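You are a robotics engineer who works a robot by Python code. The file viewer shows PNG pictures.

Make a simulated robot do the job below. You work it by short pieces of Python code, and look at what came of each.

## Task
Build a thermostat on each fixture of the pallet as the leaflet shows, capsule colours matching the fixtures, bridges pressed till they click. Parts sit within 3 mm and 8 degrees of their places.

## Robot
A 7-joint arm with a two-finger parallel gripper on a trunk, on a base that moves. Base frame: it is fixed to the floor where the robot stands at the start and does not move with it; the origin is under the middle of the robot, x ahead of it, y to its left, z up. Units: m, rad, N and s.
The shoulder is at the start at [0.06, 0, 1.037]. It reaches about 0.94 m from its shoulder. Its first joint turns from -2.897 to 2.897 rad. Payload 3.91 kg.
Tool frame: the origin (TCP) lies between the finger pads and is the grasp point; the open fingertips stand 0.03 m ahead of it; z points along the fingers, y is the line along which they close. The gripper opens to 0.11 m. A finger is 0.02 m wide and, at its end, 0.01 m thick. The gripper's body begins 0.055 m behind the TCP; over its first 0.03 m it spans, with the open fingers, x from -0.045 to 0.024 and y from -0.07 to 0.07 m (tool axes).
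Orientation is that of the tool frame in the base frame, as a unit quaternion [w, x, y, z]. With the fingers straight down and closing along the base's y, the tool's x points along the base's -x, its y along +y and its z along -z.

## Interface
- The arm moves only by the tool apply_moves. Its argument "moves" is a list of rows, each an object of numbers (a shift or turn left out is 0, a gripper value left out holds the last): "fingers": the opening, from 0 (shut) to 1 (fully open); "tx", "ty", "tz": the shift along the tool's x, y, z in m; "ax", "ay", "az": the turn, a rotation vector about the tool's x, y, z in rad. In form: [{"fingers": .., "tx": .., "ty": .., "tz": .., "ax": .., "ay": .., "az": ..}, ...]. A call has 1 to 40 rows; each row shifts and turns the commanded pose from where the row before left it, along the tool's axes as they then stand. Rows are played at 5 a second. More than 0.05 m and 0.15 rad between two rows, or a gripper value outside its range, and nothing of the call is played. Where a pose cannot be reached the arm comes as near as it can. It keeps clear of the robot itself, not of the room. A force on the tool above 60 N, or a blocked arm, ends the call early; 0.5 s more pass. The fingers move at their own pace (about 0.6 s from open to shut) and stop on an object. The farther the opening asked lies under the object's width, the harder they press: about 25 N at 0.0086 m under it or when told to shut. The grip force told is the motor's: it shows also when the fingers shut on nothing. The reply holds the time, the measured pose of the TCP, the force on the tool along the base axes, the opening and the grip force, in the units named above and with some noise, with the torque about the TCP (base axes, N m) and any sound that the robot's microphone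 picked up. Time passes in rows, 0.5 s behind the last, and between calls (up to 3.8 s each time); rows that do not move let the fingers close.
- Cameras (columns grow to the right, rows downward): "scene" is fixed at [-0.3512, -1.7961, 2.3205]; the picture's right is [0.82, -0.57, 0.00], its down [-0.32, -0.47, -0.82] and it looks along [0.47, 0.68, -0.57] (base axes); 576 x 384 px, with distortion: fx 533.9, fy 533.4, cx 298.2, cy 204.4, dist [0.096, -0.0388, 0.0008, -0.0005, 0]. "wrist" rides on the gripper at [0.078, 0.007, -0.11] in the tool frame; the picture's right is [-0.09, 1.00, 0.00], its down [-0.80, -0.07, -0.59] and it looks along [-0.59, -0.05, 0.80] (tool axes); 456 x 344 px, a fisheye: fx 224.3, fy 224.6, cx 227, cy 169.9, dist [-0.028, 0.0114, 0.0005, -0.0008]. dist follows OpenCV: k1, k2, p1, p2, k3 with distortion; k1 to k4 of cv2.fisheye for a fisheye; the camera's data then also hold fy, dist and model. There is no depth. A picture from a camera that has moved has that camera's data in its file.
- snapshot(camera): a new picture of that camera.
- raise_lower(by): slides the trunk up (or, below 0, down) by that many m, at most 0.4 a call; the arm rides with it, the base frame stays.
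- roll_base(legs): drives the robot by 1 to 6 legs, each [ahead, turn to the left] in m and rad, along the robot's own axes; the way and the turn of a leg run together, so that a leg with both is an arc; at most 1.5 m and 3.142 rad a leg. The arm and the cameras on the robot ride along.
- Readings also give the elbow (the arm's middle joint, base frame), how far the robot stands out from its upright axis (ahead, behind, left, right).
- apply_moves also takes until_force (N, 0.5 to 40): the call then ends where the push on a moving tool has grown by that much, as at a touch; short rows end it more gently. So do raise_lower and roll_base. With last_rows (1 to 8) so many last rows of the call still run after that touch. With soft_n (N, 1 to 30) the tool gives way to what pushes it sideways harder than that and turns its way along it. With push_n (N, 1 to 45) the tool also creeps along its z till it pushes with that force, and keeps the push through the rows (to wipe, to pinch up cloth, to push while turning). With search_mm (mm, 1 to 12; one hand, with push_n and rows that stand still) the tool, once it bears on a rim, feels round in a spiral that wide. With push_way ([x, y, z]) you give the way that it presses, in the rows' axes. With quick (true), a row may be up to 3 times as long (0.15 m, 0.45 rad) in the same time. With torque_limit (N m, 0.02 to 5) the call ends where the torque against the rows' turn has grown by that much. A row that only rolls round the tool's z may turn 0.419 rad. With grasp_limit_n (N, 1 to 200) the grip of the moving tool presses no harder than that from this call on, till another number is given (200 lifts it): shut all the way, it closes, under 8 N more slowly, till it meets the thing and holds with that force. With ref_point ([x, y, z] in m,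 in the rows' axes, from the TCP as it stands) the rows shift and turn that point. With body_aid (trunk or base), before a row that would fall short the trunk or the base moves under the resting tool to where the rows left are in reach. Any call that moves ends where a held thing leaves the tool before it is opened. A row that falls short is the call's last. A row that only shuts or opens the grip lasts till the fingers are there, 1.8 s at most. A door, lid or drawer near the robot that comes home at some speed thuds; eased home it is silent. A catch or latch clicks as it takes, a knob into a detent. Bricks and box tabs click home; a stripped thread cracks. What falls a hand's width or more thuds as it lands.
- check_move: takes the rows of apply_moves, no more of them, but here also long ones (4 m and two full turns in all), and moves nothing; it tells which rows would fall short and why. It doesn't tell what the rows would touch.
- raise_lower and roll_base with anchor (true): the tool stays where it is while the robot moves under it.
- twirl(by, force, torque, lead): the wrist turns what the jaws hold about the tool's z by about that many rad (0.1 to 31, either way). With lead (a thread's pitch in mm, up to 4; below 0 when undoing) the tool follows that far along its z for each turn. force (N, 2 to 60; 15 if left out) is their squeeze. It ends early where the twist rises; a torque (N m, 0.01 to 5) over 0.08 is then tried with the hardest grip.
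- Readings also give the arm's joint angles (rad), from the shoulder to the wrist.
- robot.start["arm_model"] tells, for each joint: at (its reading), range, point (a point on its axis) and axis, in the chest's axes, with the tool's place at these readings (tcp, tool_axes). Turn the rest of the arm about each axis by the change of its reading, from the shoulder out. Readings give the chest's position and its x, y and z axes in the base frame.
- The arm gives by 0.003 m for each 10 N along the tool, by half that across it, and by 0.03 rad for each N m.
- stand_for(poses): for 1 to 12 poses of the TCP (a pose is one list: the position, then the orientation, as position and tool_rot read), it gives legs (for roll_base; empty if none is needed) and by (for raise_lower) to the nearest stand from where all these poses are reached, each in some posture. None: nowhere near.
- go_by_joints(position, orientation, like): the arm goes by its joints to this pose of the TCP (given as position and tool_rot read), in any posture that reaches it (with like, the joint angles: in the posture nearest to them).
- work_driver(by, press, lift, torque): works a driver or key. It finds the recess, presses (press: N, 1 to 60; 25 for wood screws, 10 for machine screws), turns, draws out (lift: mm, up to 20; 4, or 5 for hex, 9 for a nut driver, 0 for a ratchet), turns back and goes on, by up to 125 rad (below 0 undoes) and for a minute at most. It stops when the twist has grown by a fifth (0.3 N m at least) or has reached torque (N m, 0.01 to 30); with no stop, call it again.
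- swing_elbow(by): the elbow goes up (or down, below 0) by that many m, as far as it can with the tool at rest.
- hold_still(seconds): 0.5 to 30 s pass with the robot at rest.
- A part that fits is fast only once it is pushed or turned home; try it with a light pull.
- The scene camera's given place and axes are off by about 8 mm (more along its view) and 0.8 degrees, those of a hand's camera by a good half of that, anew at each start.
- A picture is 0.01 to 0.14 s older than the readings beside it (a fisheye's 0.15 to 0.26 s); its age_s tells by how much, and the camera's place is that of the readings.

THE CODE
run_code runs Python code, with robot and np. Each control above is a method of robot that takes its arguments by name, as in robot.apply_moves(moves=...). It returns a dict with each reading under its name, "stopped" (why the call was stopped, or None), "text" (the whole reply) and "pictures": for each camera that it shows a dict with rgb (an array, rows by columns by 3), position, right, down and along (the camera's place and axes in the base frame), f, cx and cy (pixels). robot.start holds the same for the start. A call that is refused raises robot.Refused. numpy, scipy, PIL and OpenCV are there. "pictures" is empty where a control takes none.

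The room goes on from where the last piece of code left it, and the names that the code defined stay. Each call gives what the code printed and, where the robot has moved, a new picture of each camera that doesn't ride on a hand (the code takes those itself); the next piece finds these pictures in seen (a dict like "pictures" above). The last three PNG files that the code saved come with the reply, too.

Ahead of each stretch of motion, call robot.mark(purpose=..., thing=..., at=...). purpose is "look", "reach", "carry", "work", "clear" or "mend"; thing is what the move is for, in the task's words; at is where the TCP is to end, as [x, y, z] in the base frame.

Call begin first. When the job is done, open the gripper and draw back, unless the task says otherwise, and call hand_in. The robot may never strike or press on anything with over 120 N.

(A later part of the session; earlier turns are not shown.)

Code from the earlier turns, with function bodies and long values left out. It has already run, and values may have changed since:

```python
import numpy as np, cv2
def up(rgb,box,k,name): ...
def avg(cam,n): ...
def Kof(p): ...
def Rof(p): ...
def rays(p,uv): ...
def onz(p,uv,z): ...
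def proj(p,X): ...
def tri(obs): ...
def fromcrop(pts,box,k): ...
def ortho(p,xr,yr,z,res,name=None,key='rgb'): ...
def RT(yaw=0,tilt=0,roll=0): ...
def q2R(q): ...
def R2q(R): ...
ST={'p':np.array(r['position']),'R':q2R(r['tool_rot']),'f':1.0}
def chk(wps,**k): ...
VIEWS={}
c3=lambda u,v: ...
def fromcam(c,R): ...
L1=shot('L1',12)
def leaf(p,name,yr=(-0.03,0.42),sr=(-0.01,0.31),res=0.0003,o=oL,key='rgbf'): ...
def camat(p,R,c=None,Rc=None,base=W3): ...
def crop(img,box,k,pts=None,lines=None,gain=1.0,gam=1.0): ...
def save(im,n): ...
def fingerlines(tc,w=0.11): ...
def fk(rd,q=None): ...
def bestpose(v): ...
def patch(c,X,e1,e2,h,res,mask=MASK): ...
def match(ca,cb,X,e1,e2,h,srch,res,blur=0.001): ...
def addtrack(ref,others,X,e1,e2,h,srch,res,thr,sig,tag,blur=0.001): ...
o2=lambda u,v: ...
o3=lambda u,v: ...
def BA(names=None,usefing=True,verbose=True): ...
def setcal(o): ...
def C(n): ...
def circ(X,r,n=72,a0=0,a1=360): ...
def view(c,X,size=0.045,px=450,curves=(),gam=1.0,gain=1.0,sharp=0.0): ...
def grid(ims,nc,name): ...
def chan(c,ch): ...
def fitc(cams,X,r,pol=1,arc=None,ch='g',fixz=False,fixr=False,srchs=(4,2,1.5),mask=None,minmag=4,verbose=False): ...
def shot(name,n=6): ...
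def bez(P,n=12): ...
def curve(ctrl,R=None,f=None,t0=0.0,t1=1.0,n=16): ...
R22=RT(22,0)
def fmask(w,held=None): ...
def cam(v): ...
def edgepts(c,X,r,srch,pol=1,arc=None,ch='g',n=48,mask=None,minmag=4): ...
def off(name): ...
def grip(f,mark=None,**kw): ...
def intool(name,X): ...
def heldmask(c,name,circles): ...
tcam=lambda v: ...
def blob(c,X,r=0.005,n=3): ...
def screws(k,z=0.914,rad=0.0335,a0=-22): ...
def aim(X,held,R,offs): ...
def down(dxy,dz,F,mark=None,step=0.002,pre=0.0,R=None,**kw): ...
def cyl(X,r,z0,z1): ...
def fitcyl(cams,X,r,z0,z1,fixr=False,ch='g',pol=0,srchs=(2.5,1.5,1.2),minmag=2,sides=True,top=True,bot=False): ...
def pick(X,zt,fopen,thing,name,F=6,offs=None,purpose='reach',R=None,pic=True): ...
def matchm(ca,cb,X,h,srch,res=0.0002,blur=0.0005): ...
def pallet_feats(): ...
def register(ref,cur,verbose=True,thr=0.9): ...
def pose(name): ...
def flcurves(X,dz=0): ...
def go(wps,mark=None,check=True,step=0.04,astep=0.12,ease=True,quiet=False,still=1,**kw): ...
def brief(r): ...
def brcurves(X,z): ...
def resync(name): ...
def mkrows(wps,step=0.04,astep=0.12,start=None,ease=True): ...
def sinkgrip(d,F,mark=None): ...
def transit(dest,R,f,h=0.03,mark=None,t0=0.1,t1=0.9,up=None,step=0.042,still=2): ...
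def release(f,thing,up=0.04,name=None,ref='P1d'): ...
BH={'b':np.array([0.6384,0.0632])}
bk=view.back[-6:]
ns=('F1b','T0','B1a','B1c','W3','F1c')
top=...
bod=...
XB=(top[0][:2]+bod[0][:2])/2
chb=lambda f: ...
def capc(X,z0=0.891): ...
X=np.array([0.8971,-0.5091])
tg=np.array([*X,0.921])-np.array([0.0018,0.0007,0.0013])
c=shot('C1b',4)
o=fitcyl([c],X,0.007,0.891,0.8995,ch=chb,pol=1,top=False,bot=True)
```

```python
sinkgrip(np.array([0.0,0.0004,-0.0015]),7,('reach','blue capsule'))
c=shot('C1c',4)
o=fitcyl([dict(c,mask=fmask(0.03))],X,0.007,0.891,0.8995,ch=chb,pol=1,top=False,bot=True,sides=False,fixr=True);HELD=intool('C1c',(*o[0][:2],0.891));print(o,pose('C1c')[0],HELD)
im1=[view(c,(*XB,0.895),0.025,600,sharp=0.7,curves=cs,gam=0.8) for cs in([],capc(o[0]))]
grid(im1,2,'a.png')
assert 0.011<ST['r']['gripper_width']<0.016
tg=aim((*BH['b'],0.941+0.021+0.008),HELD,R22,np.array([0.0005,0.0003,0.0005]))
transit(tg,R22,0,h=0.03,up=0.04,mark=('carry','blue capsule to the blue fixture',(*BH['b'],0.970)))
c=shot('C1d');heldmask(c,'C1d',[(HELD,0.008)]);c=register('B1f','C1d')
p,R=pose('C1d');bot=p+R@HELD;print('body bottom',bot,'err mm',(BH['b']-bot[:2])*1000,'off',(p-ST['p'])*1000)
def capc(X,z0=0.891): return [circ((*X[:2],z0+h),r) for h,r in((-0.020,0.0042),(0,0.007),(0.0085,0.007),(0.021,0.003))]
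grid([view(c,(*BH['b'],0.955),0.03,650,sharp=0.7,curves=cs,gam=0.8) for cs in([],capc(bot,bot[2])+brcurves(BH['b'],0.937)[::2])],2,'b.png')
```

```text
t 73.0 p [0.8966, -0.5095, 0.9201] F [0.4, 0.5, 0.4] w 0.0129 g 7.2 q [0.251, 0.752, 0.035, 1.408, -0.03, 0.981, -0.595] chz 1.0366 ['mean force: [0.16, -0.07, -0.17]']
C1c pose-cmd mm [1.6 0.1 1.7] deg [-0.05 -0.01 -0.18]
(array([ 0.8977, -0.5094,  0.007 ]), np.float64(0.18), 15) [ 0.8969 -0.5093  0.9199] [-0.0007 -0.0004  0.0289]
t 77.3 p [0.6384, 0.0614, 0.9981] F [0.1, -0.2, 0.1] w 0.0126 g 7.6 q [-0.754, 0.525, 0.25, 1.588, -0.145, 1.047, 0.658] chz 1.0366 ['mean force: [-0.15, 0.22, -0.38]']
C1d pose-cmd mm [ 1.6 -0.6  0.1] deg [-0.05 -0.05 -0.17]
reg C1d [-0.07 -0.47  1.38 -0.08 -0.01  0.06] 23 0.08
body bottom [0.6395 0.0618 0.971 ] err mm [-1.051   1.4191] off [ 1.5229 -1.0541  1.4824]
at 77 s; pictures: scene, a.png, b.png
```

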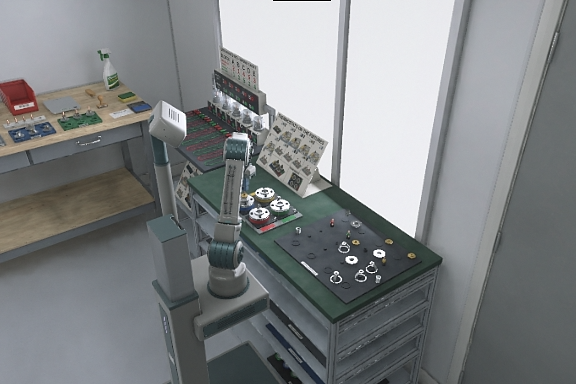

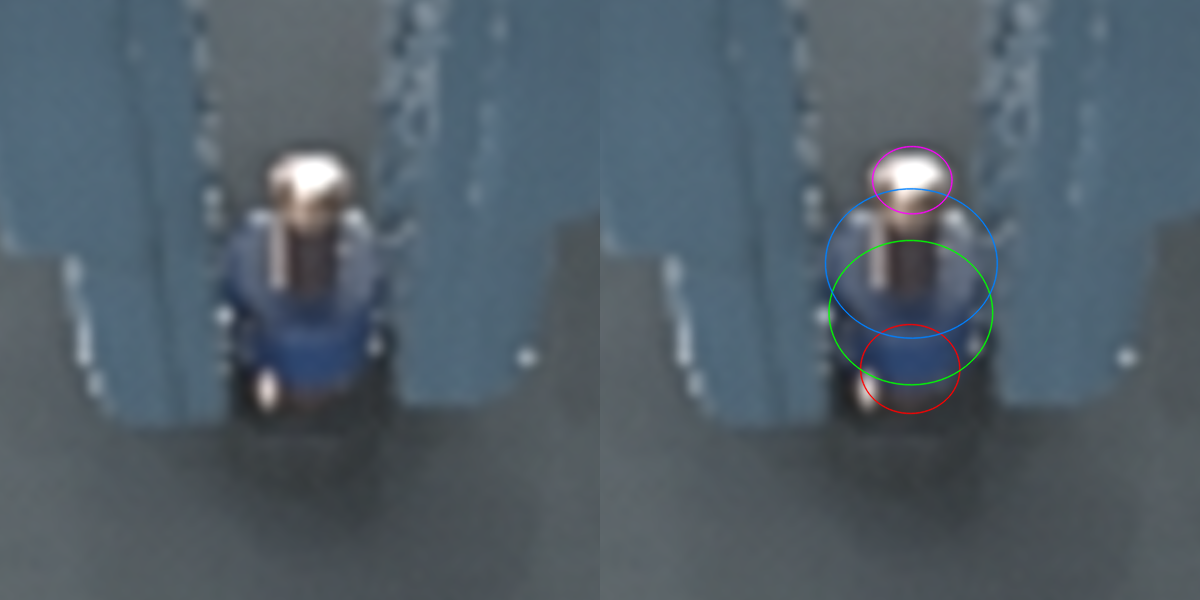

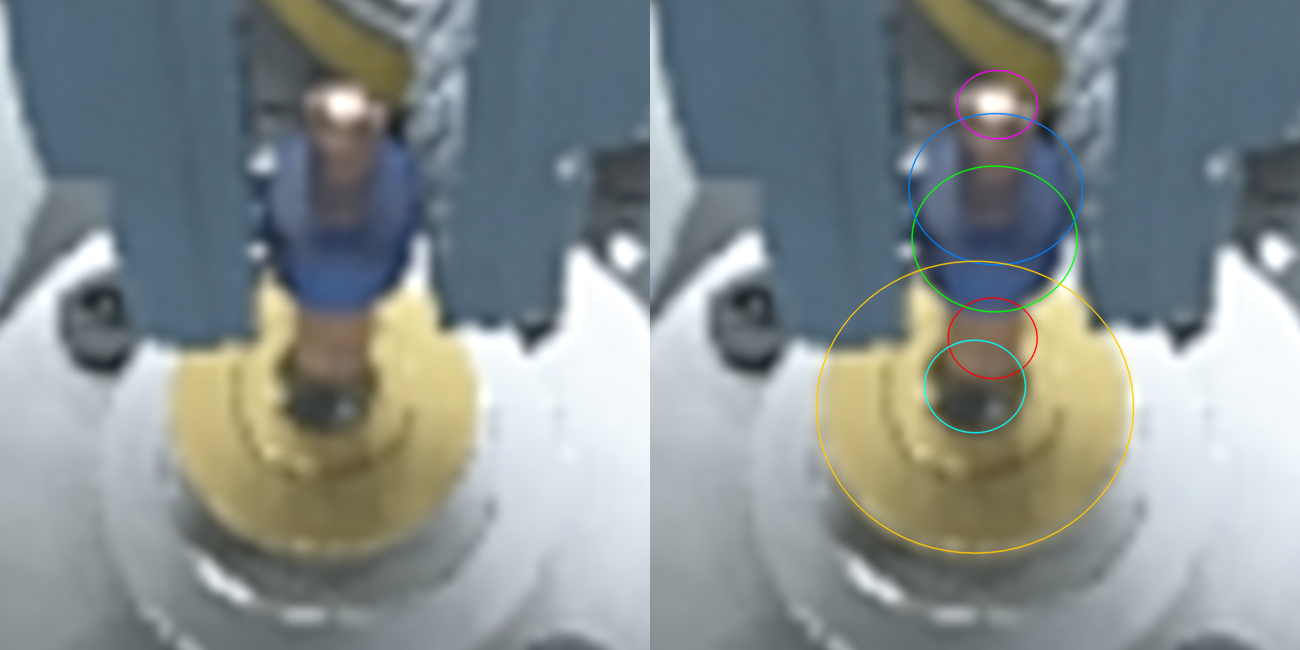

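```python
HELD=np.array([-0.0004,0.0,0.0289])
go([(ST['p']+[-0.0004,0.0008,-0.0065],None,None)],('carry','blue capsule to the blue fixture',(*BH['b'],0.970)),step=0.0025,ease=False,still=2)
c=shot('C1e');heldmask(c,'C1e',[(HELD,0.008)]);c=register('B1f','C1e')
p,R=pose('C1e');bot=p+R@HELD;print('body bottom',bot,'err mm',(BH['b']-bot[:2])*1000,'off',(p-ST['p'])*1000)
grid([view(c,(*BH['b'],0.95),0.025,650,sharp=0.7,curves=cs,gam=0.8) for cs in([],capc(bot,bot[2])+brcurves(BH['b'],0.937)[::2])],2,'b.png')
```

```text
t 78.4 p [0.6381, 0.0629, 0.993] F [0.0, -0.2, -0.4] w 0.0126 g 7.0 q [-0.757, 0.532, 0.25, 1.593, -0.147, 1.035, 0.661] chz 1.0366 ['mean force: [-0.04, 0.03, -0.34]']
C1e pose-cmd mm [ 1.1 -0.4  1.4] deg [-0.07 -0.03 -0.13]
reg C1e [ 0.1   0.27  0.26 -0.01  0.    0.04] 23 0.06
body bottom [0.6383 0.0638 0.9647] err mm [ 0.0855 -0.5796] off [ 1.2031 -0.1395  1.627 ]
at 78 s; pictures: scene, b.png
```

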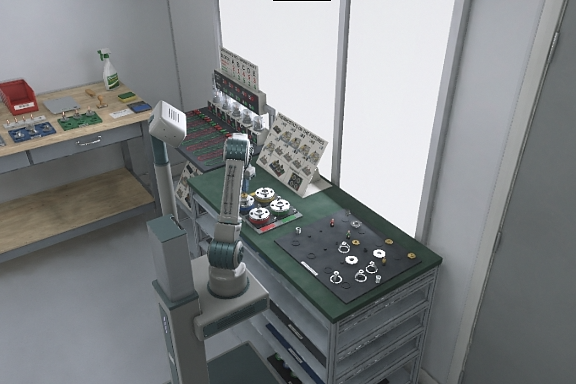

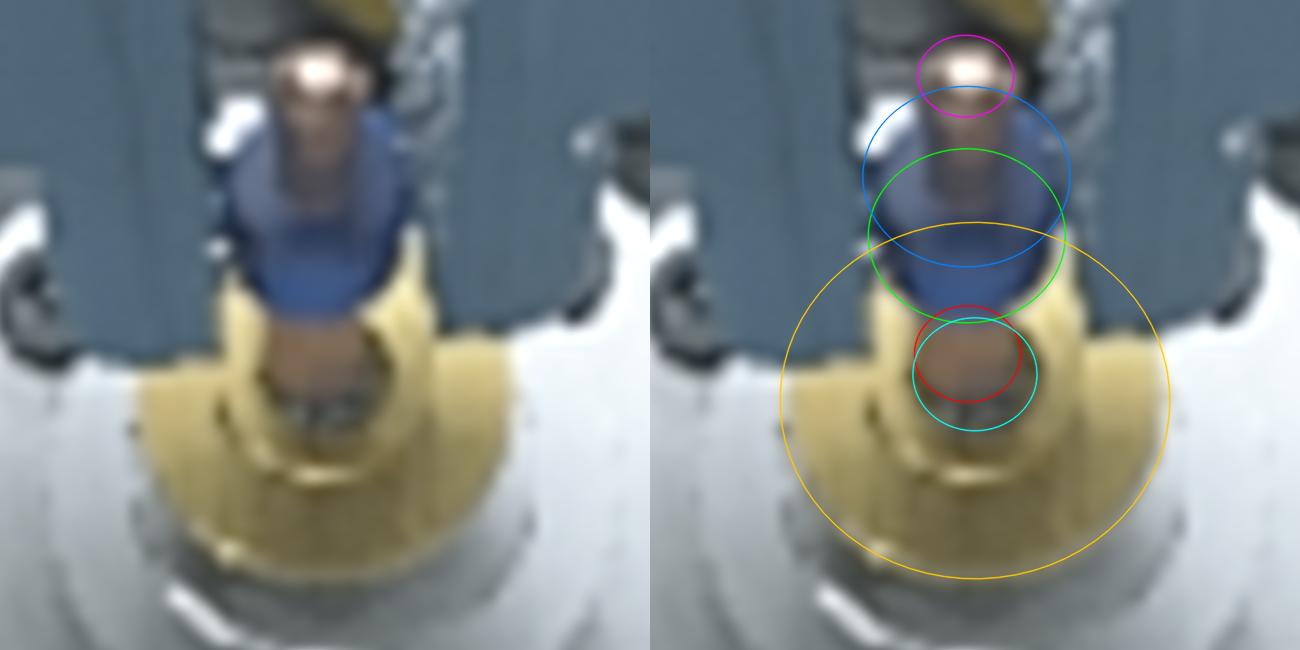

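```python
r=down((0.0,-0.0005),0.028,2.2,('carry','blue capsule into the brass disc',(*BH['b'],0.970)),pre=0.001)
c=shot('C1f');heldmask(c,'C1f',[(HELD,0.008)]);c=register('B1f','C1f')
p,R=pose('C1f');bot=p+R@HELD;print('body bottom',bot,'err mm',(BH['b']-bot[:2])*1000,'off',(p-ST['p'])*1000)
grid([view(c,(*BH['b'],0.94),0.03,650,sharp=0.7,curves=cs,gam=0.8) for cs in([],capc(bot,bot[2])[1:]+brcurves(BH['b'],0.937)[:1])],2,'b.png')
```

```text
t 81.6 p [0.6368, 0.0621, 0.9731] F [0.2, -0.8, 1.8] w 0.0126 g 7.3 q [-0.761, 0.557, 0.244, 1.616, -0.155, 0.988, 0.668] chz 1.0366 ['stopped in row 13: the force on the tool changed by as much as was asked; the commanded pose now lies on the r']
C1f pose-cmd mm [ 0.7  0.  -0.3] deg [-0.1  -0.   -0.12]
reg C1f [-0.16  0.41  0.57 -0.01 -0.01  0.01] 18 0.09
body bottom [0.6376 0.0638 0.9442] err mm [ 0.7681 -0.625 ] off [0.5278 0.4201 0.2289]
at 82 s; pictures: scene, b.png
```

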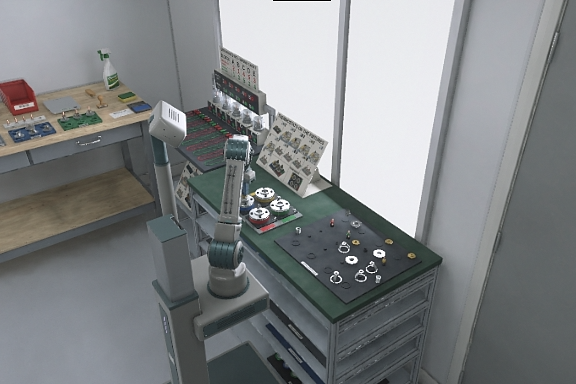

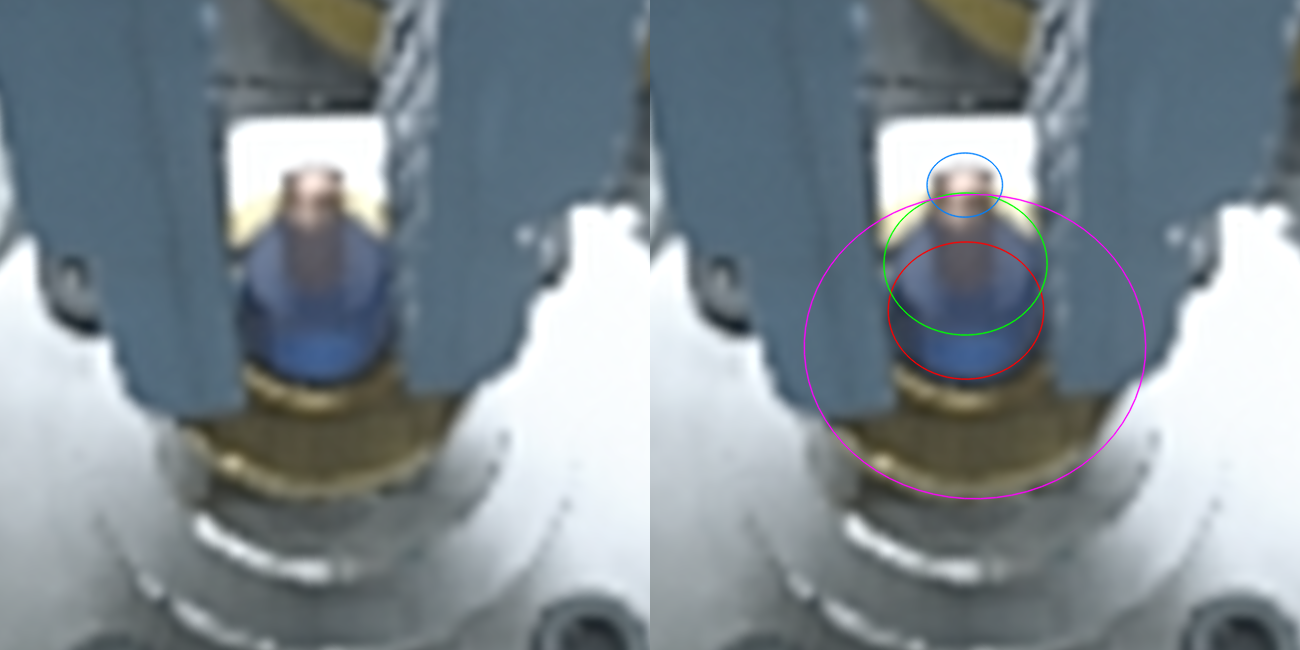

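```python
c=release(0.24,'blue capsule on the blue fixture',0.04,'C1g',ref='B1f')
o=fitc([c],(0.638,0.0635,0.937),0.016,fixz=True,ch='y',srchs=(2,1.5));print(o)
oc=fitcyl([c],o[0][:2],0.007,0.943,0.9515,ch=chb,pol=1,top=False,bot=True);print(oc)
grid([view(c,(*BH['b'],0.94),0.03,650,sharp=0.7,curves=cs,gam=0.9) for cs in([],capc(oc[0],0.943)[1:]+brcurves(o[0],0.937)[:1]+flcurves(o[0][:2])[:2])],2,'a.png')
XR=np.array([0.8255,-0.4485])
grid([view(C(n),(*XR,0.888),0.035,450,sharp=0.7,gam=0.8) for n in('F1a','F1b','T0','F1d','C1a','C1c')],3,'b.png')
```

```text
t 83.0 p [0.638, 0.0638, 1.0133] F [-0.1, -0.8, 1.4] w 0.0268 g 0.1 q [-0.756, 0.511, 0.251, 1.569, -0.14, 1.08, 0.656] chz 1.0366 []
C1g pose-cmd mm [ 1.1  0.3 -0.3] deg [-0.07 -0.05 -0.15]
reg C1g [-0.94 -0.05 -0.15 -0.05 -0.    0.05] 24 0.11
(array([0.6387, 0.064 , 0.937 , 0.0157]), np.float64(0.12), 46)
(array([0.6375, 0.0639, 0.0067]), np.float64(0.05), 45)
at 83 s; pictures: scene, a.png, b.png
```

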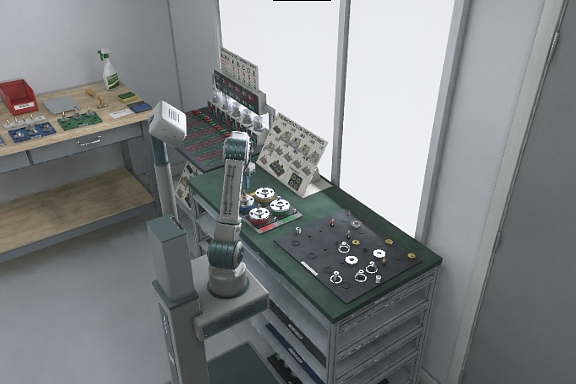

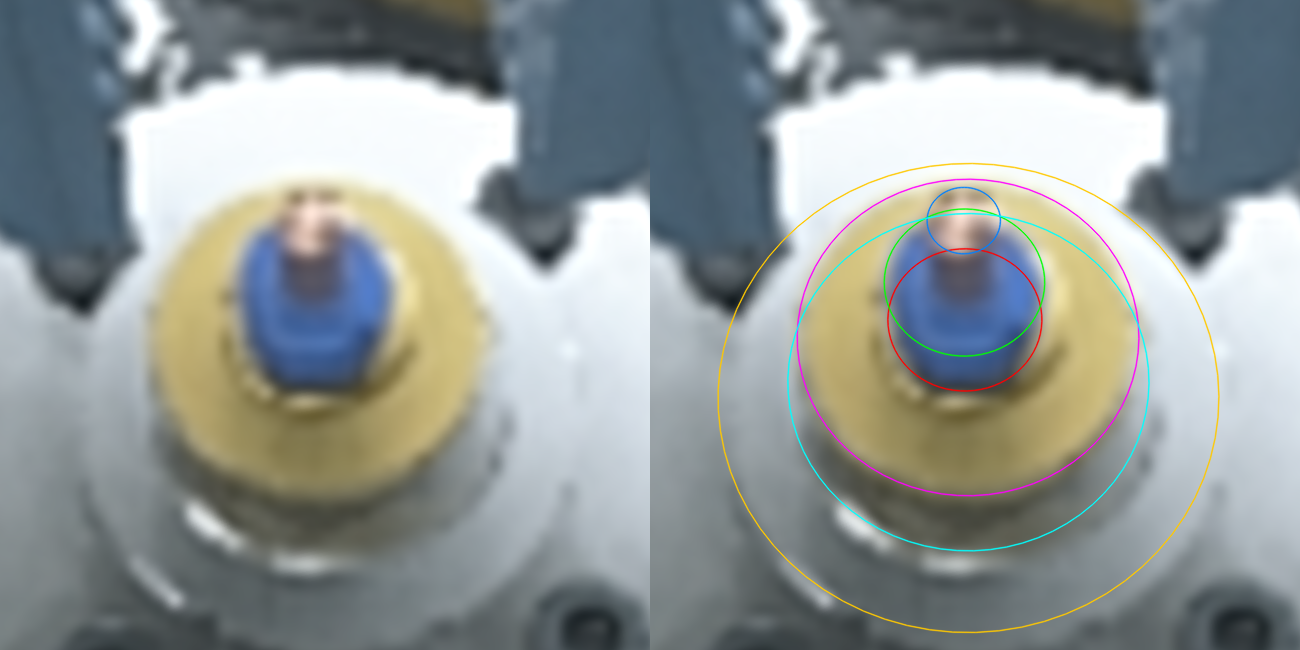

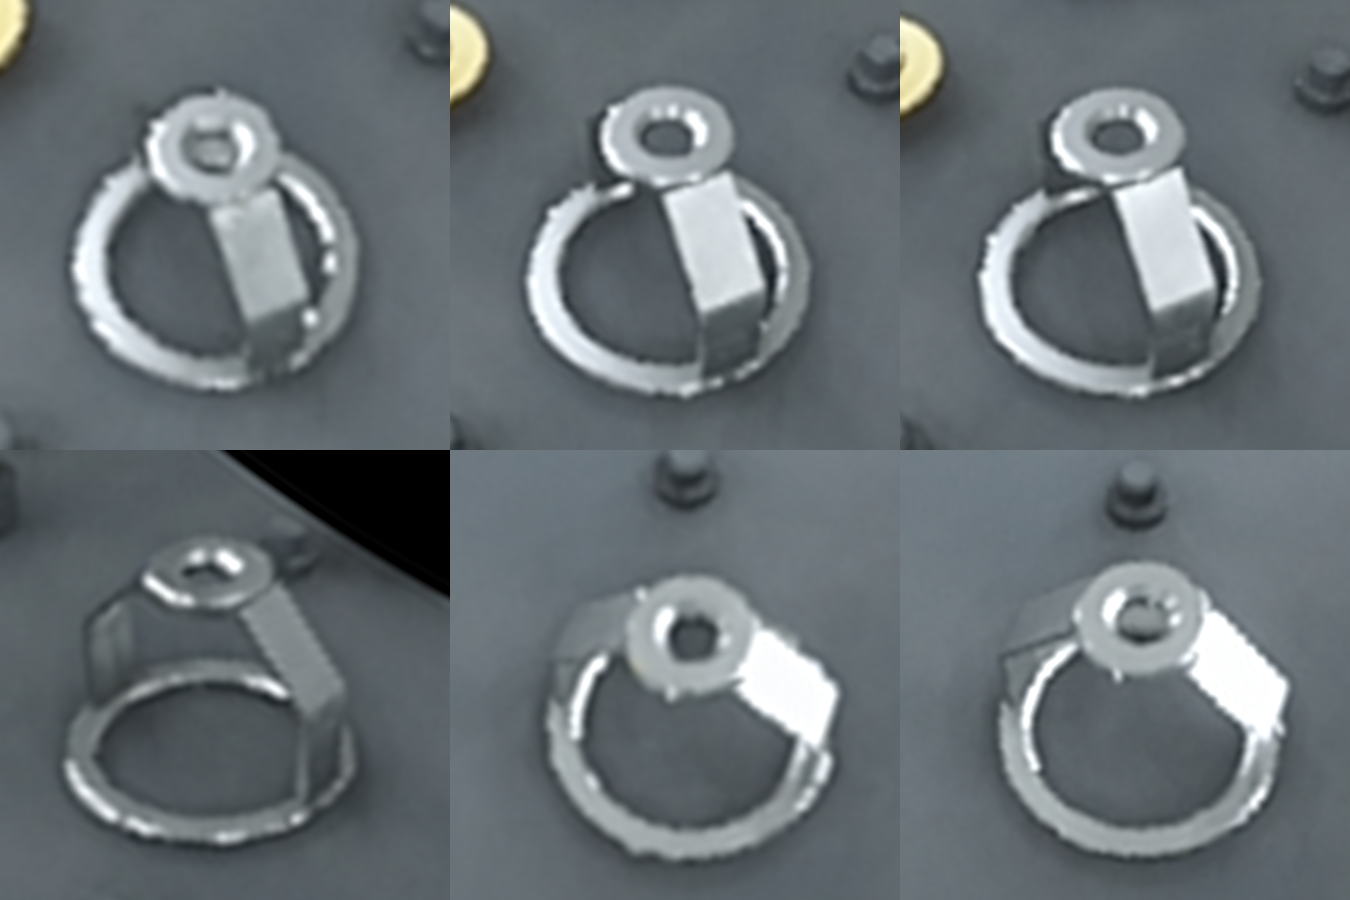

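```python
bk=view.back[-6:];ns=('F1a','F1b','T0','F1d','C1a','C1c')
T_=lambda d:tri([(C(ns[i]),bk[i](*uv)) for i,uv in d.items()])
tp=T_({0:(213,146),1:(217,133),2:(217,134),3:(208,120),4:(242,183),5:(242,167)});print('top',tp)
k1=T_({0:(250,322),1:(253,313),2:(253,313),3:(305,260)});k2=T_({0:(306,301),1:(312,291),2:(311,293),3:(346,243)});print(k1,k2)
cs=[C(n) for n in ns]
ro=fitc(cs,(*tp[0][:2],0.872),0.023,srchs=(3,2,1.5),arc=[(-100,100)]);print('ring',ro)
to=fitc(cs,tp[0],0.0098,srchs=(2,1.5));print('eye',to)
BM=dict(Ro=0.0225,Ri=0.0185,hr=0.003,rl=0.0215,hw=0.005,hk=0.017,rt=0.0098,H=0.035,rk=0.009,hs=0.033)
def bridge(X,yaw,z0=0.870,M=None):
    """yaw: azimuth of the legs' line in degrees"""
    M=M or BM;u=np.array([np.cos(np.radians(yaw)),np.sin(np.radians(yaw)),0]);v=np.array([-u[1],u[0],0]);o=np.array([X[0],X[1],z0]);Z=np.array([0,0,1.]);L=[]
    L+=[(circ(o+Z*M['hr'],M['Ro']),(255,0,0)),(circ(o+Z*M['hr'],M['Ri']),(255,0,0)),(circ(o+Z*M['H'],M['rt']),(0,255,0))]
    for s in(-1,1):
        a=lambda r,h,t:o+s*u*r+v*t*M['hw']+Z*h
        L.append((np.array([a(M['rl'],M['hr'],1),a(M['rl'],M['hk'],1),a(M['rk'],M['hs'],1),a(M['rk'],M['hs'],-1),a(M['rl'],M['hk'],-1),a(M['rl'],M['hr'],-1)]),(0,128,255)))
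        L.append((np.array([a(M['rl'],M['hk'],1),a(M['rl'],M['hk'],-1)]),(0,128,255)))
    return L
km=(k1[0]+k2[0])/2;d=km-tp[0];print(np.hypot(*d[:2]),np.degrees(np.arctan2(d[1],d[0])),np.linalg.norm(k1[0]-k2[0]))
yw=np.degrees(np.arctan2(d[1],d[0]))
BM.update(H=to[0][2]-0.870,hk=km[2]-0.870,rl=np.hypot(*d[:2]),hs=to[0][2]-0.872)
grid([view(C(n),(*XR,0.888),0.035,450,sharp=0.7,gam=0.8,curves=bridge(to[0],yw)) for n in ns],3,'b.png')
```

```text
top (array([ 0.8282, -0.4495,  0.9056]), [array([-0.1, -0.7]), array([ 0.3, -0. ]), array([-0.4,  0.6]), array([ 0. , -0.3]), array([0.4, 0.5]), array([-0.4,  0.1])])
(array([ 0.8096, -0.4379,  0.8915]), [array([ 0.1, -0.2]), array([-0. ,  0.3]), array([-0.6,  0.8]), array([ 0.2, -0.7])]) (array([ 0.8064, -0.4472,  0.8898]), [array([-0.1, -0.5]), array([ 0.6, -0.2]), array([-0.3,  0.1]), array([-0. ,  0.7])])
ring (array([ 0.8281, -0.4496,  0.8727,  0.0235]), np.float64(0.29), 162)
eye (array([ 0.8282, -0.4495,  0.9055,  0.0095]), np.float64(0.3), 265)
0.02135892328625877 160.92626329126745 0.009889062153219967
at 83 s; pictures: b.png
```

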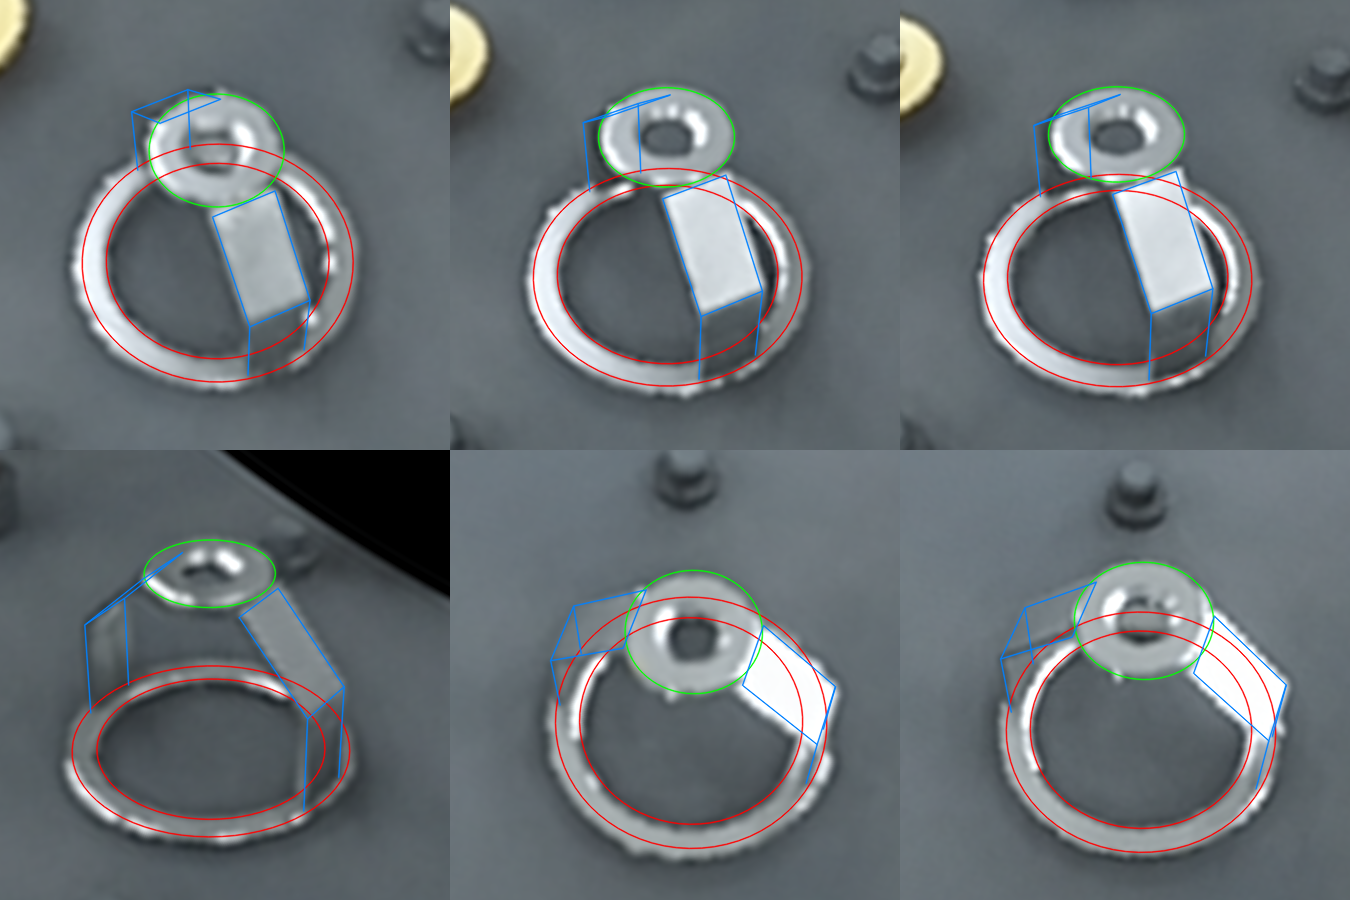

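```python
BM.update(Ro=0.0235,Ri=0.0183,rl=0.0217,rt=0.0095,hw=0.005)
STK={'b':np.array([0.6376,0.0636])}
XR=np.array([0.8282,-0.4495]);R71=RT(71,0)
transit((*(XR-[0.001,0]),0.962),R71,0.56,h=0.025,mark=('reach','bridge for the blue fixture',(*XR,0.905)))
c=shot('R1a')
def fitbridge(c,X,z0=0.870):
    to=fitc([c],(X[0],X[1],z0+BM['H']),0.0095,fixz=True,srchs=(2.5,1.5));ro=fitc([c],(*to[0][:2],z0+0.0027),0.0235,fixz=True,srchs=(2.5,1.5))
    print('eye',to,'ring',ro);return to[0],ro[0]
to,ro=fitbridge(c,XR)
grid([view(c,(*XR,0.888),0.035,650,sharp=0.7,gam=0.8,curves=cs) for cs in([],bridge(to,161))],2,'b.png')
save(crop(c['rgbf'],(0,0,456,220),3),'a.png')
```

```text
t 86.9 p [0.8272, -0.4488, 0.9632] F [-0.1, -0.5, -0.2] w 0.062 g 0.1 q [0.274, 0.513, 0.168, 1.716, -0.103, 0.916, -1.309] chz 1.0366 ['mean force: [-0.05, 0.03, -0.26]']
R1a pose-cmd mm [1.1 0.4 0.5] deg [-0.02 -0.29 -0.01]
eye (array([ 0.828 , -0.4499,  0.9055,  0.0098]), np.float64(0.2), 39) ring (array([ 0.8287, -0.4491,  0.8727,  0.024 ]), np.float64(0.45), 42)
at 87 s; pictures: scene, b.png, a.png
```

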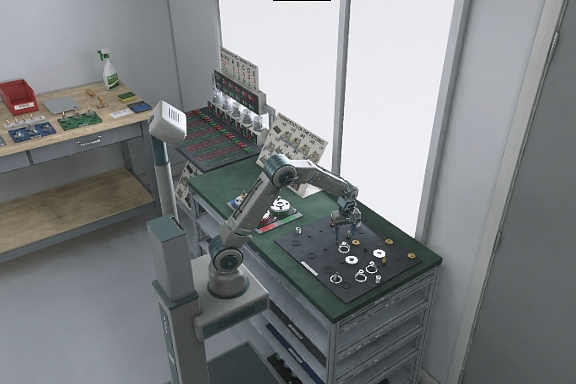

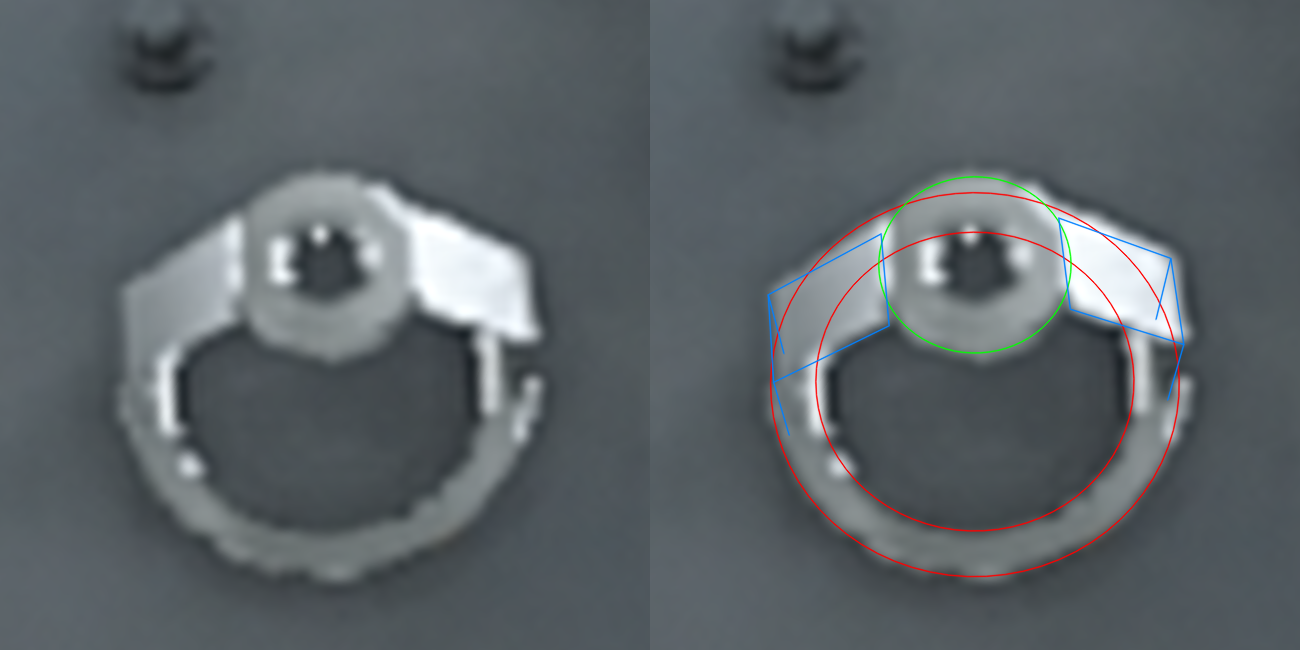

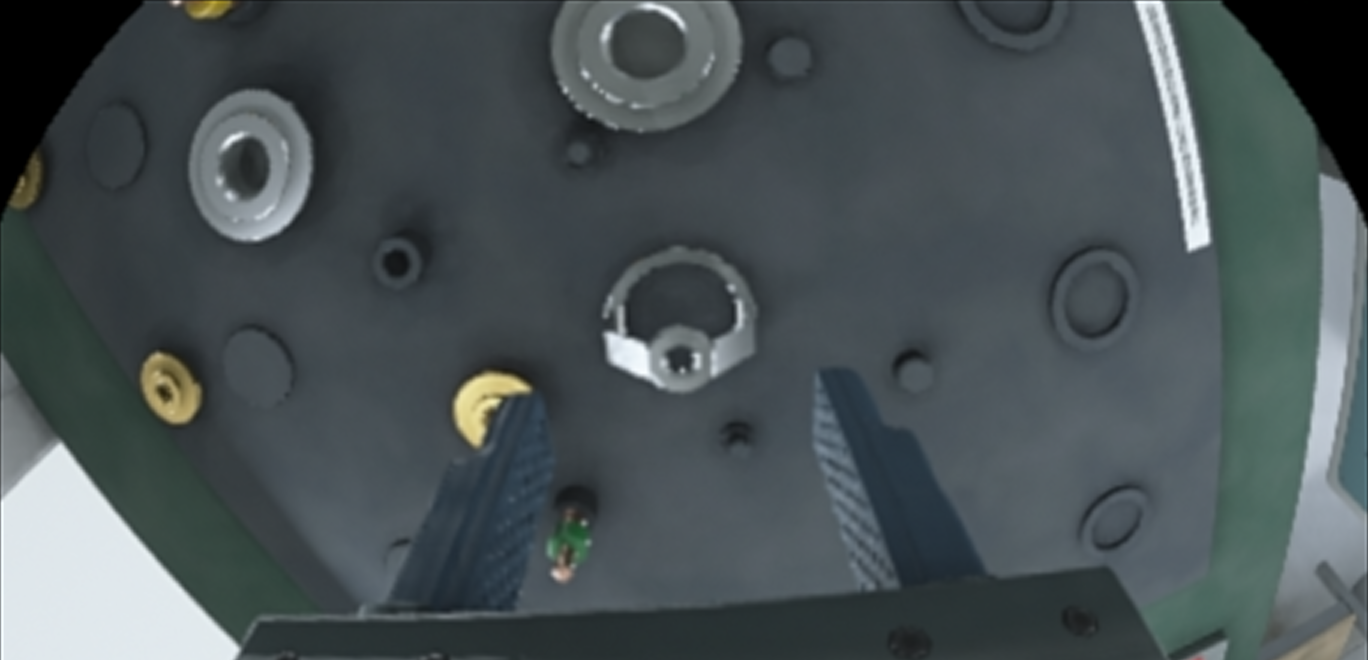

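```python
X=np.array([0.8283,-0.4497])
c=pick(X,0.9055,0.52,'bridge for the blue fixture','R1b',F=7,offs=np.array([0.0012,0.0004,0.0008]))
to,ro=fitbridge(dict(c,mask=fmask(0.05)),X);print(pose('R1b')[0])
HE_=intool('R1b',to[:3]);HR_=intool('R1b',ro[:3]);print(HE_,HR_)
grid([view(c,(*XR,0.888),0.035,650,sharp=0.7,gam=0.8,curves=cs) for cs in([],bridge(to,161))],2,'b.png')
```

```text
t 88.8 p [0.8288, -0.4498, 0.9058] F [0.4, 0.4, 0.1] w 0.0572 g 0.1 q [0.265, 0.602, 0.157, 1.754, -0.124, 0.792, -1.295] chz 1.0366 []
t 90.2 p [0.8288, -0.4496, 0.9053] F [0.4, 0.1, 0.9] w 0.044 g 7.3 q [0.265, 0.602, 0.155, 1.754, -0.124, 0.791, -1.295] chz 1.0366 ['mean force: [-0.19, 0.07, 0.18]']
R1b pose-cmd mm [2.  0.6 0.3] deg [-0.05 -0.18  0.09]
eye (array([ 0.8291, -0.4498,  0.9055,  0.0095]), np.float64(0.24), 41) ring (array([ 0.829 , -0.4494,  0.8727,  0.0237]), np.float64(0.23), 26)
[ 0.8291 -0.4495  0.905 ]
[ 0.0002 -0.0001 -0.0005] [-0.0001  0.0003  0.0323]
at 90 s; pictures: scene, b.png
```

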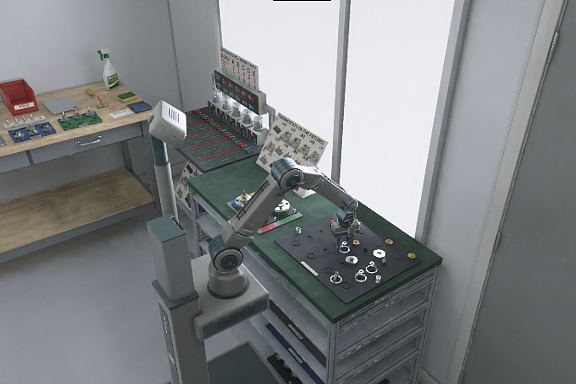

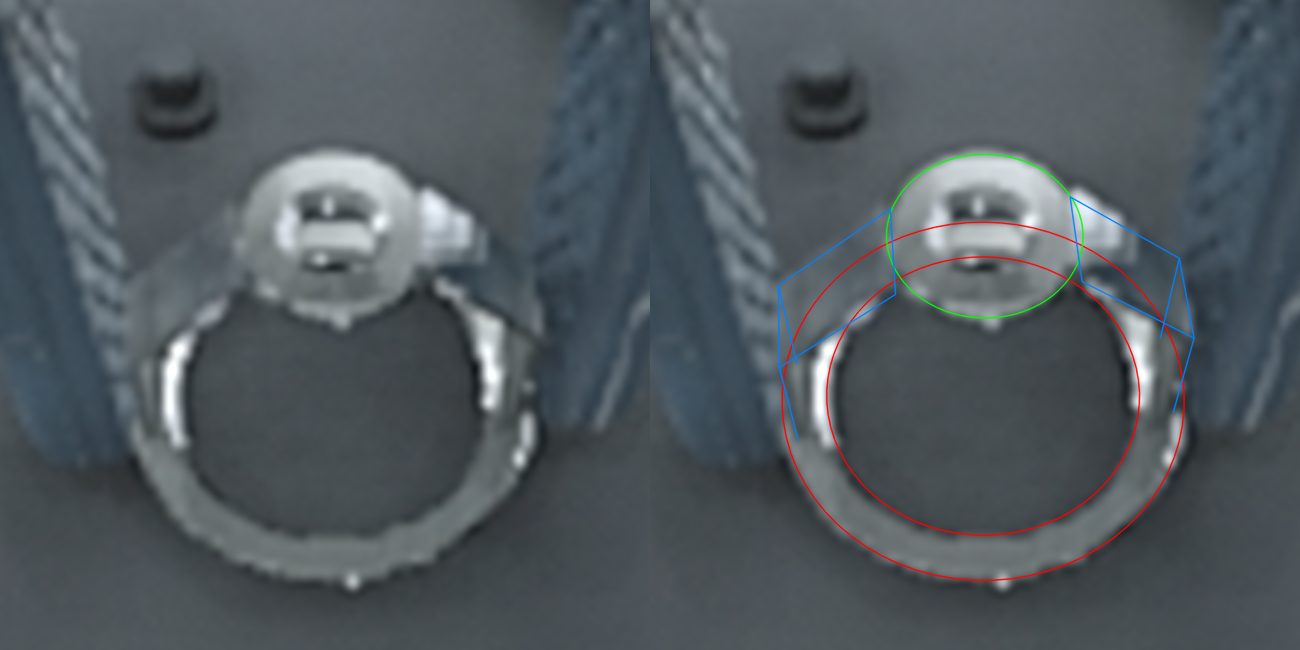

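```python
RP=RT(1.4,0)
HELD=np.array([0.0,0.0001,0.0353])
def transit(dest,R,f,h=0.03,mark=None,t0=0.1,t1=0.9,up=None,step=0.042,still=2,**kw):
    p=ST['p'];dest=np.array(dest,float);zt=max(p[2],dest[2])+h
    if up: 
        w=[(p+[0,0,up],None,None)];sv=dict(ST);ST['p']=p+[0,0,up];w+=curve([np.r_[p[:2],zt],np.r_[dest[:2],zt],dest],R,f,t0,t1,n=24);ST.update(sv)
    else: w=curve([np.r_[p[:2],zt],np.r_[dest[:2],zt],dest],R,f,t0,t1,n=24)
    return go(w,mark,step=step,still=still,**kw)
tg=aim((*STK['b'],0.971),HELD,RP,np.array([0.0009,0.0002,0.0005]))
transit(tg,RP,0,h=0.03,up=0.05,mark=('carry','bridge to the blue fixture',(*STK['b'],0.959)),grasp_limit_n=15)
c=shot('R1c');heldmask(c,'R1c',[(HELD,0.025),((0,0,0),0.011)]);c=register('C1g','R1c')
tc=dict(tcam(VIEWS['R1c']),mask=fmask(0.05))
print(fitc([tc],HE_,0.0095,fixz=True,pol=0,srchs=(2,1.5)),fitc([tc],HR_,0.0235,fixz=True,pol=0,srchs=(2,1.5)))
p,R=pose('R1c');bot=p+R@HELD;print('ring bottom',bot,'err mm',(STK['b']-bot[:2])*1000,'off',(p-ST['p'])*1000)
grid([view(c,(*STK['b'],0.965),0.045,650,sharp=0.7,curves=cs,gam=0.9) for cs in([],bridge(bot,91.4,bot[2])+[(x,(255,255,0)) for x in capc(STK['b'],0.943)[2:]+brcurves(STK['b'],0.939)[:1]+flcurves(STK['b'])[:2]])],2,'a.png')
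```

```text
t 94.4 p [0.6368, 0.0636, 1.0055] F [0.5, 0.1, 0.0] w 0.044 g 14.3 q [-0.794, 0.515, 0.197, 1.578, -0.11, 1.061, 0.99] chz 1.0366 ['mean force: [0.04, -0.18, 0.16]']
R1c pose-cmd mm [ 0.5  0.6 -1. ] deg [0.03 0.18 0.04]
reg R1c [ 0.27  0.48  1.18 -0.03 -0.04  0.03] 16 0.15
(array([ 0.001 , -0.    , -0.0005,  0.0092]), np.float64(0.62), 32) (array([-0.0005, -0.0003,  0.0323,  0.0232]), np.float64(0.27), 25)
ring bottom [0.6374 0.0645 0.9707] err mm [ 0.1927 -0.9161] off [0.79   1.1175 0.2116]
at 94 s; pictures: scene, a.png
```

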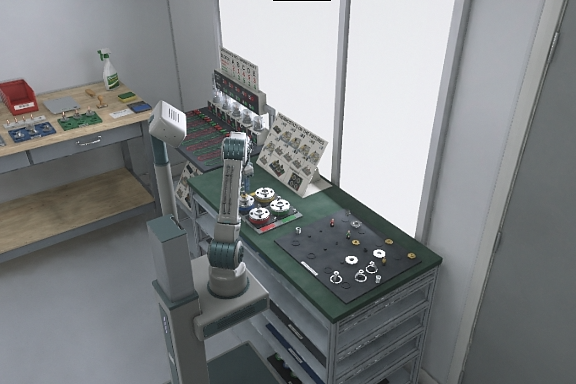

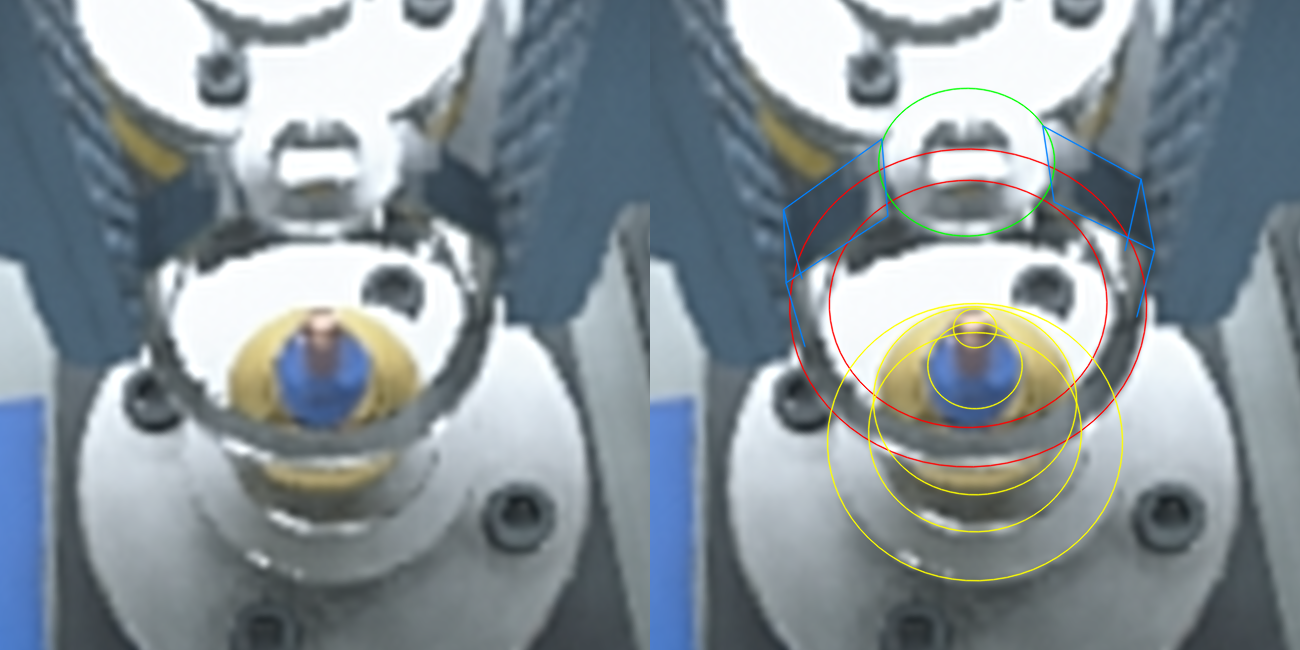

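```python
r=down((0.0,-0.0005),0.035,3,('carry','bridge over the blue stack',(*STK['b'],0.959)),pre=0.002,step=0.005)
c=shot('R1d');heldmask(c,'R1d',[(HELD,0.025),((0,0,0),0.011)]);c=register('C1g','R1d')
p,R=pose('R1d');bot=p+R@HELD;print('ring bottom',bot,'err mm',(STK['b']-bot[:2])*1000,'off',(p-ST['p'])*1000)
grid([view(c,(*STK['b'],0.945),0.04,650,sharp=0.7,curves=cs,gam=0.9) for cs in([],bridge(bot,91.4,bot[2])+[(x,(255,255,0)) for x in capc(STK['b'],0.943)[2:]+brcurves(STK['b'],0.939)[:1]+flcurves(STK['b'])[:2]])],2,'a.png')
```

```text
t 96.4 p [0.638, 0.0656, 0.9705] F [0.3, -0.5, 0.5] w 0.044 g 14.3 q [-0.799, 0.557, 0.19, 1.616, -0.119, 0.983, 0.997] chz 1.0366 []
R1d pose-cmd mm [ 1.   1.7 -0.5] deg [-0.11  0.21  0.07]
reg R1d [-0.43 -0.31  2.21 -0.01 -0.    0.01] 13 0.21
ring bottom [0.6372 0.0642 0.9372] err mm [ 0.4262 -0.6154] off [0.5984 1.3873 1.702 ]
at 96 s; pictures: scene, a.png
```

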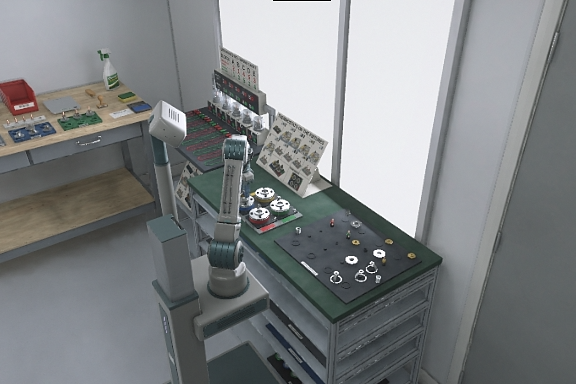

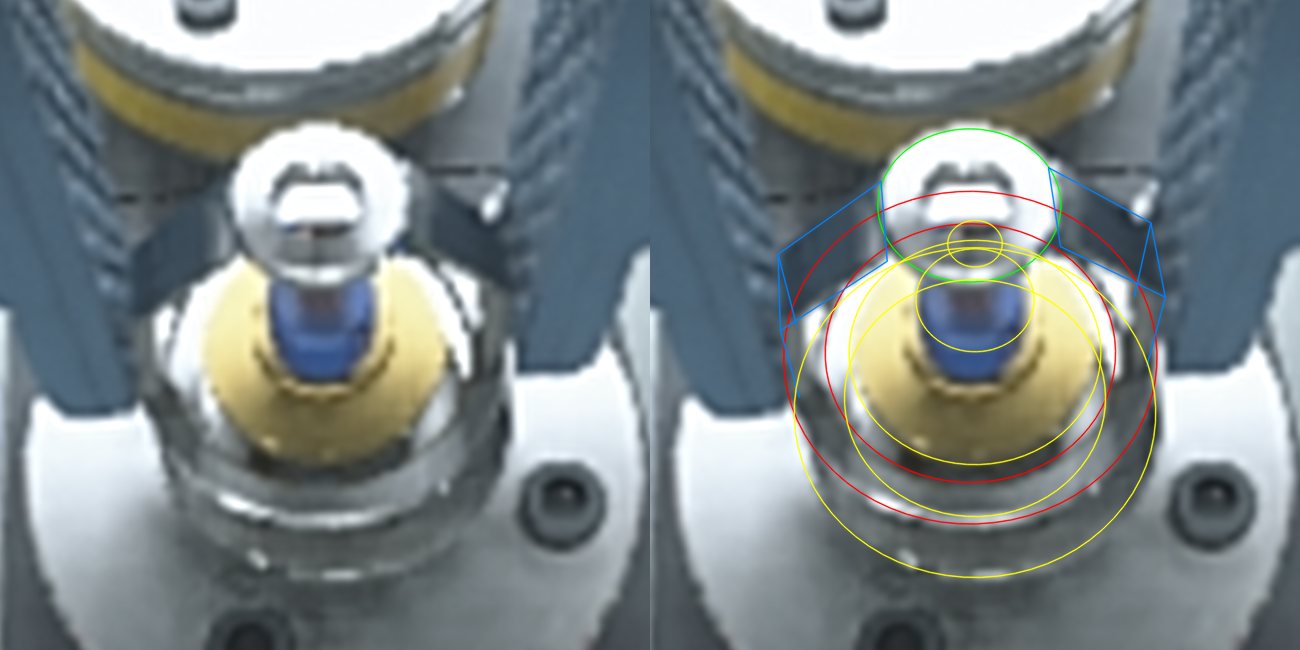

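```python
r=down((0.0001,-0.0006),0.016,4,('carry','bridge onto the blue flange',(*STK['b'],0.959)),pre=0.001,step=0.0015)
print(r['text'])
c=shot('R1e');heldmask(c,'R1e',[(HELD,0.025),((0,0,0),0.011)]);c=register('C1g','R1e')
p,R=pose('R1e');bot=p+R@HELD;print('ring bottom',bot,'err mm',(STK['b']-bot[:2])*1000,'off',(p-ST['p'])*1000)
grid([view(c,(*STK['b'],0.945),0.04,650,sharp=0.7,curves=cs,gam=0.9) for cs in([],bridge(bot,91.4,bot[2])+[(x,(255,255,0)) for x in capc(STK['b'],0.943)[2:]+brcurves(STK['b'],0.939)[:1]+flcurves(STK['b'])[:2]])],2,'a.png')
```

```text
t 99.1 p [0.6379, 0.0631, 0.9595] F [-0.7, 0.2, -0.1] w 0.044 g 14.2 q [-0.799, 0.571, 0.187, 1.628, -0.122, 0.956, 0.997] chz 1.0366 ['heard: snap', 'stopped in row 11: the force on the tool changed by as much as was asked; the commanded pose now lies on the r']
t: 99.1
position: [0.6379, 0.0631, 0.9595]
tool_rot: [-0.003, -0.013, 1.0, -0.001]
wrist_force: [-0.7, 0.2, -0.1]
moment: [-0.01, 0.06, -0.01]
gripper_width: 0.044
finger_force: 14.2
joint angles: [-0.799, 0.571, 0.187, 1.628, -0.122, 0.956, 0.997]
elbow: [0.4745, -0.194, 1.3359]
joints allow a turn about the tool's z of: [2.793, -4.712]
trunk travel left (down, up): [-0.482, 0.128]
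robot x, y, heading: [0.2557, -0.3696, -0.004]
stands out: [0.438, 0.258, 0.493, 0.258]
chest position: [0.2545, -0.3691, 1.0366]
chest axes: [[1.0, -0.0056, 0.0], [0.0056, 1.0, -0.0002], [0.0, 0.0002, 1.0]]
heard: snap
stopped in row 11: the force on the tool changed by as much as was asked; the commanded pose now lies on the row's line, as far along as the tool got
R1e pose-cmd mm [ 1.4  1.2 -0.3] deg [-0.09  0.24  0.07]
reg R1e [-0.19  0.03  0.08  0.04 -0.02  0.03] 12 0.21
ring bottom [0.6379 0.0635 0.9237] err mm [-0.3123  0.105 ] off [ 1.2461  1.2242 -0.1822]
at 99 s; pictures: scene, a.png
```

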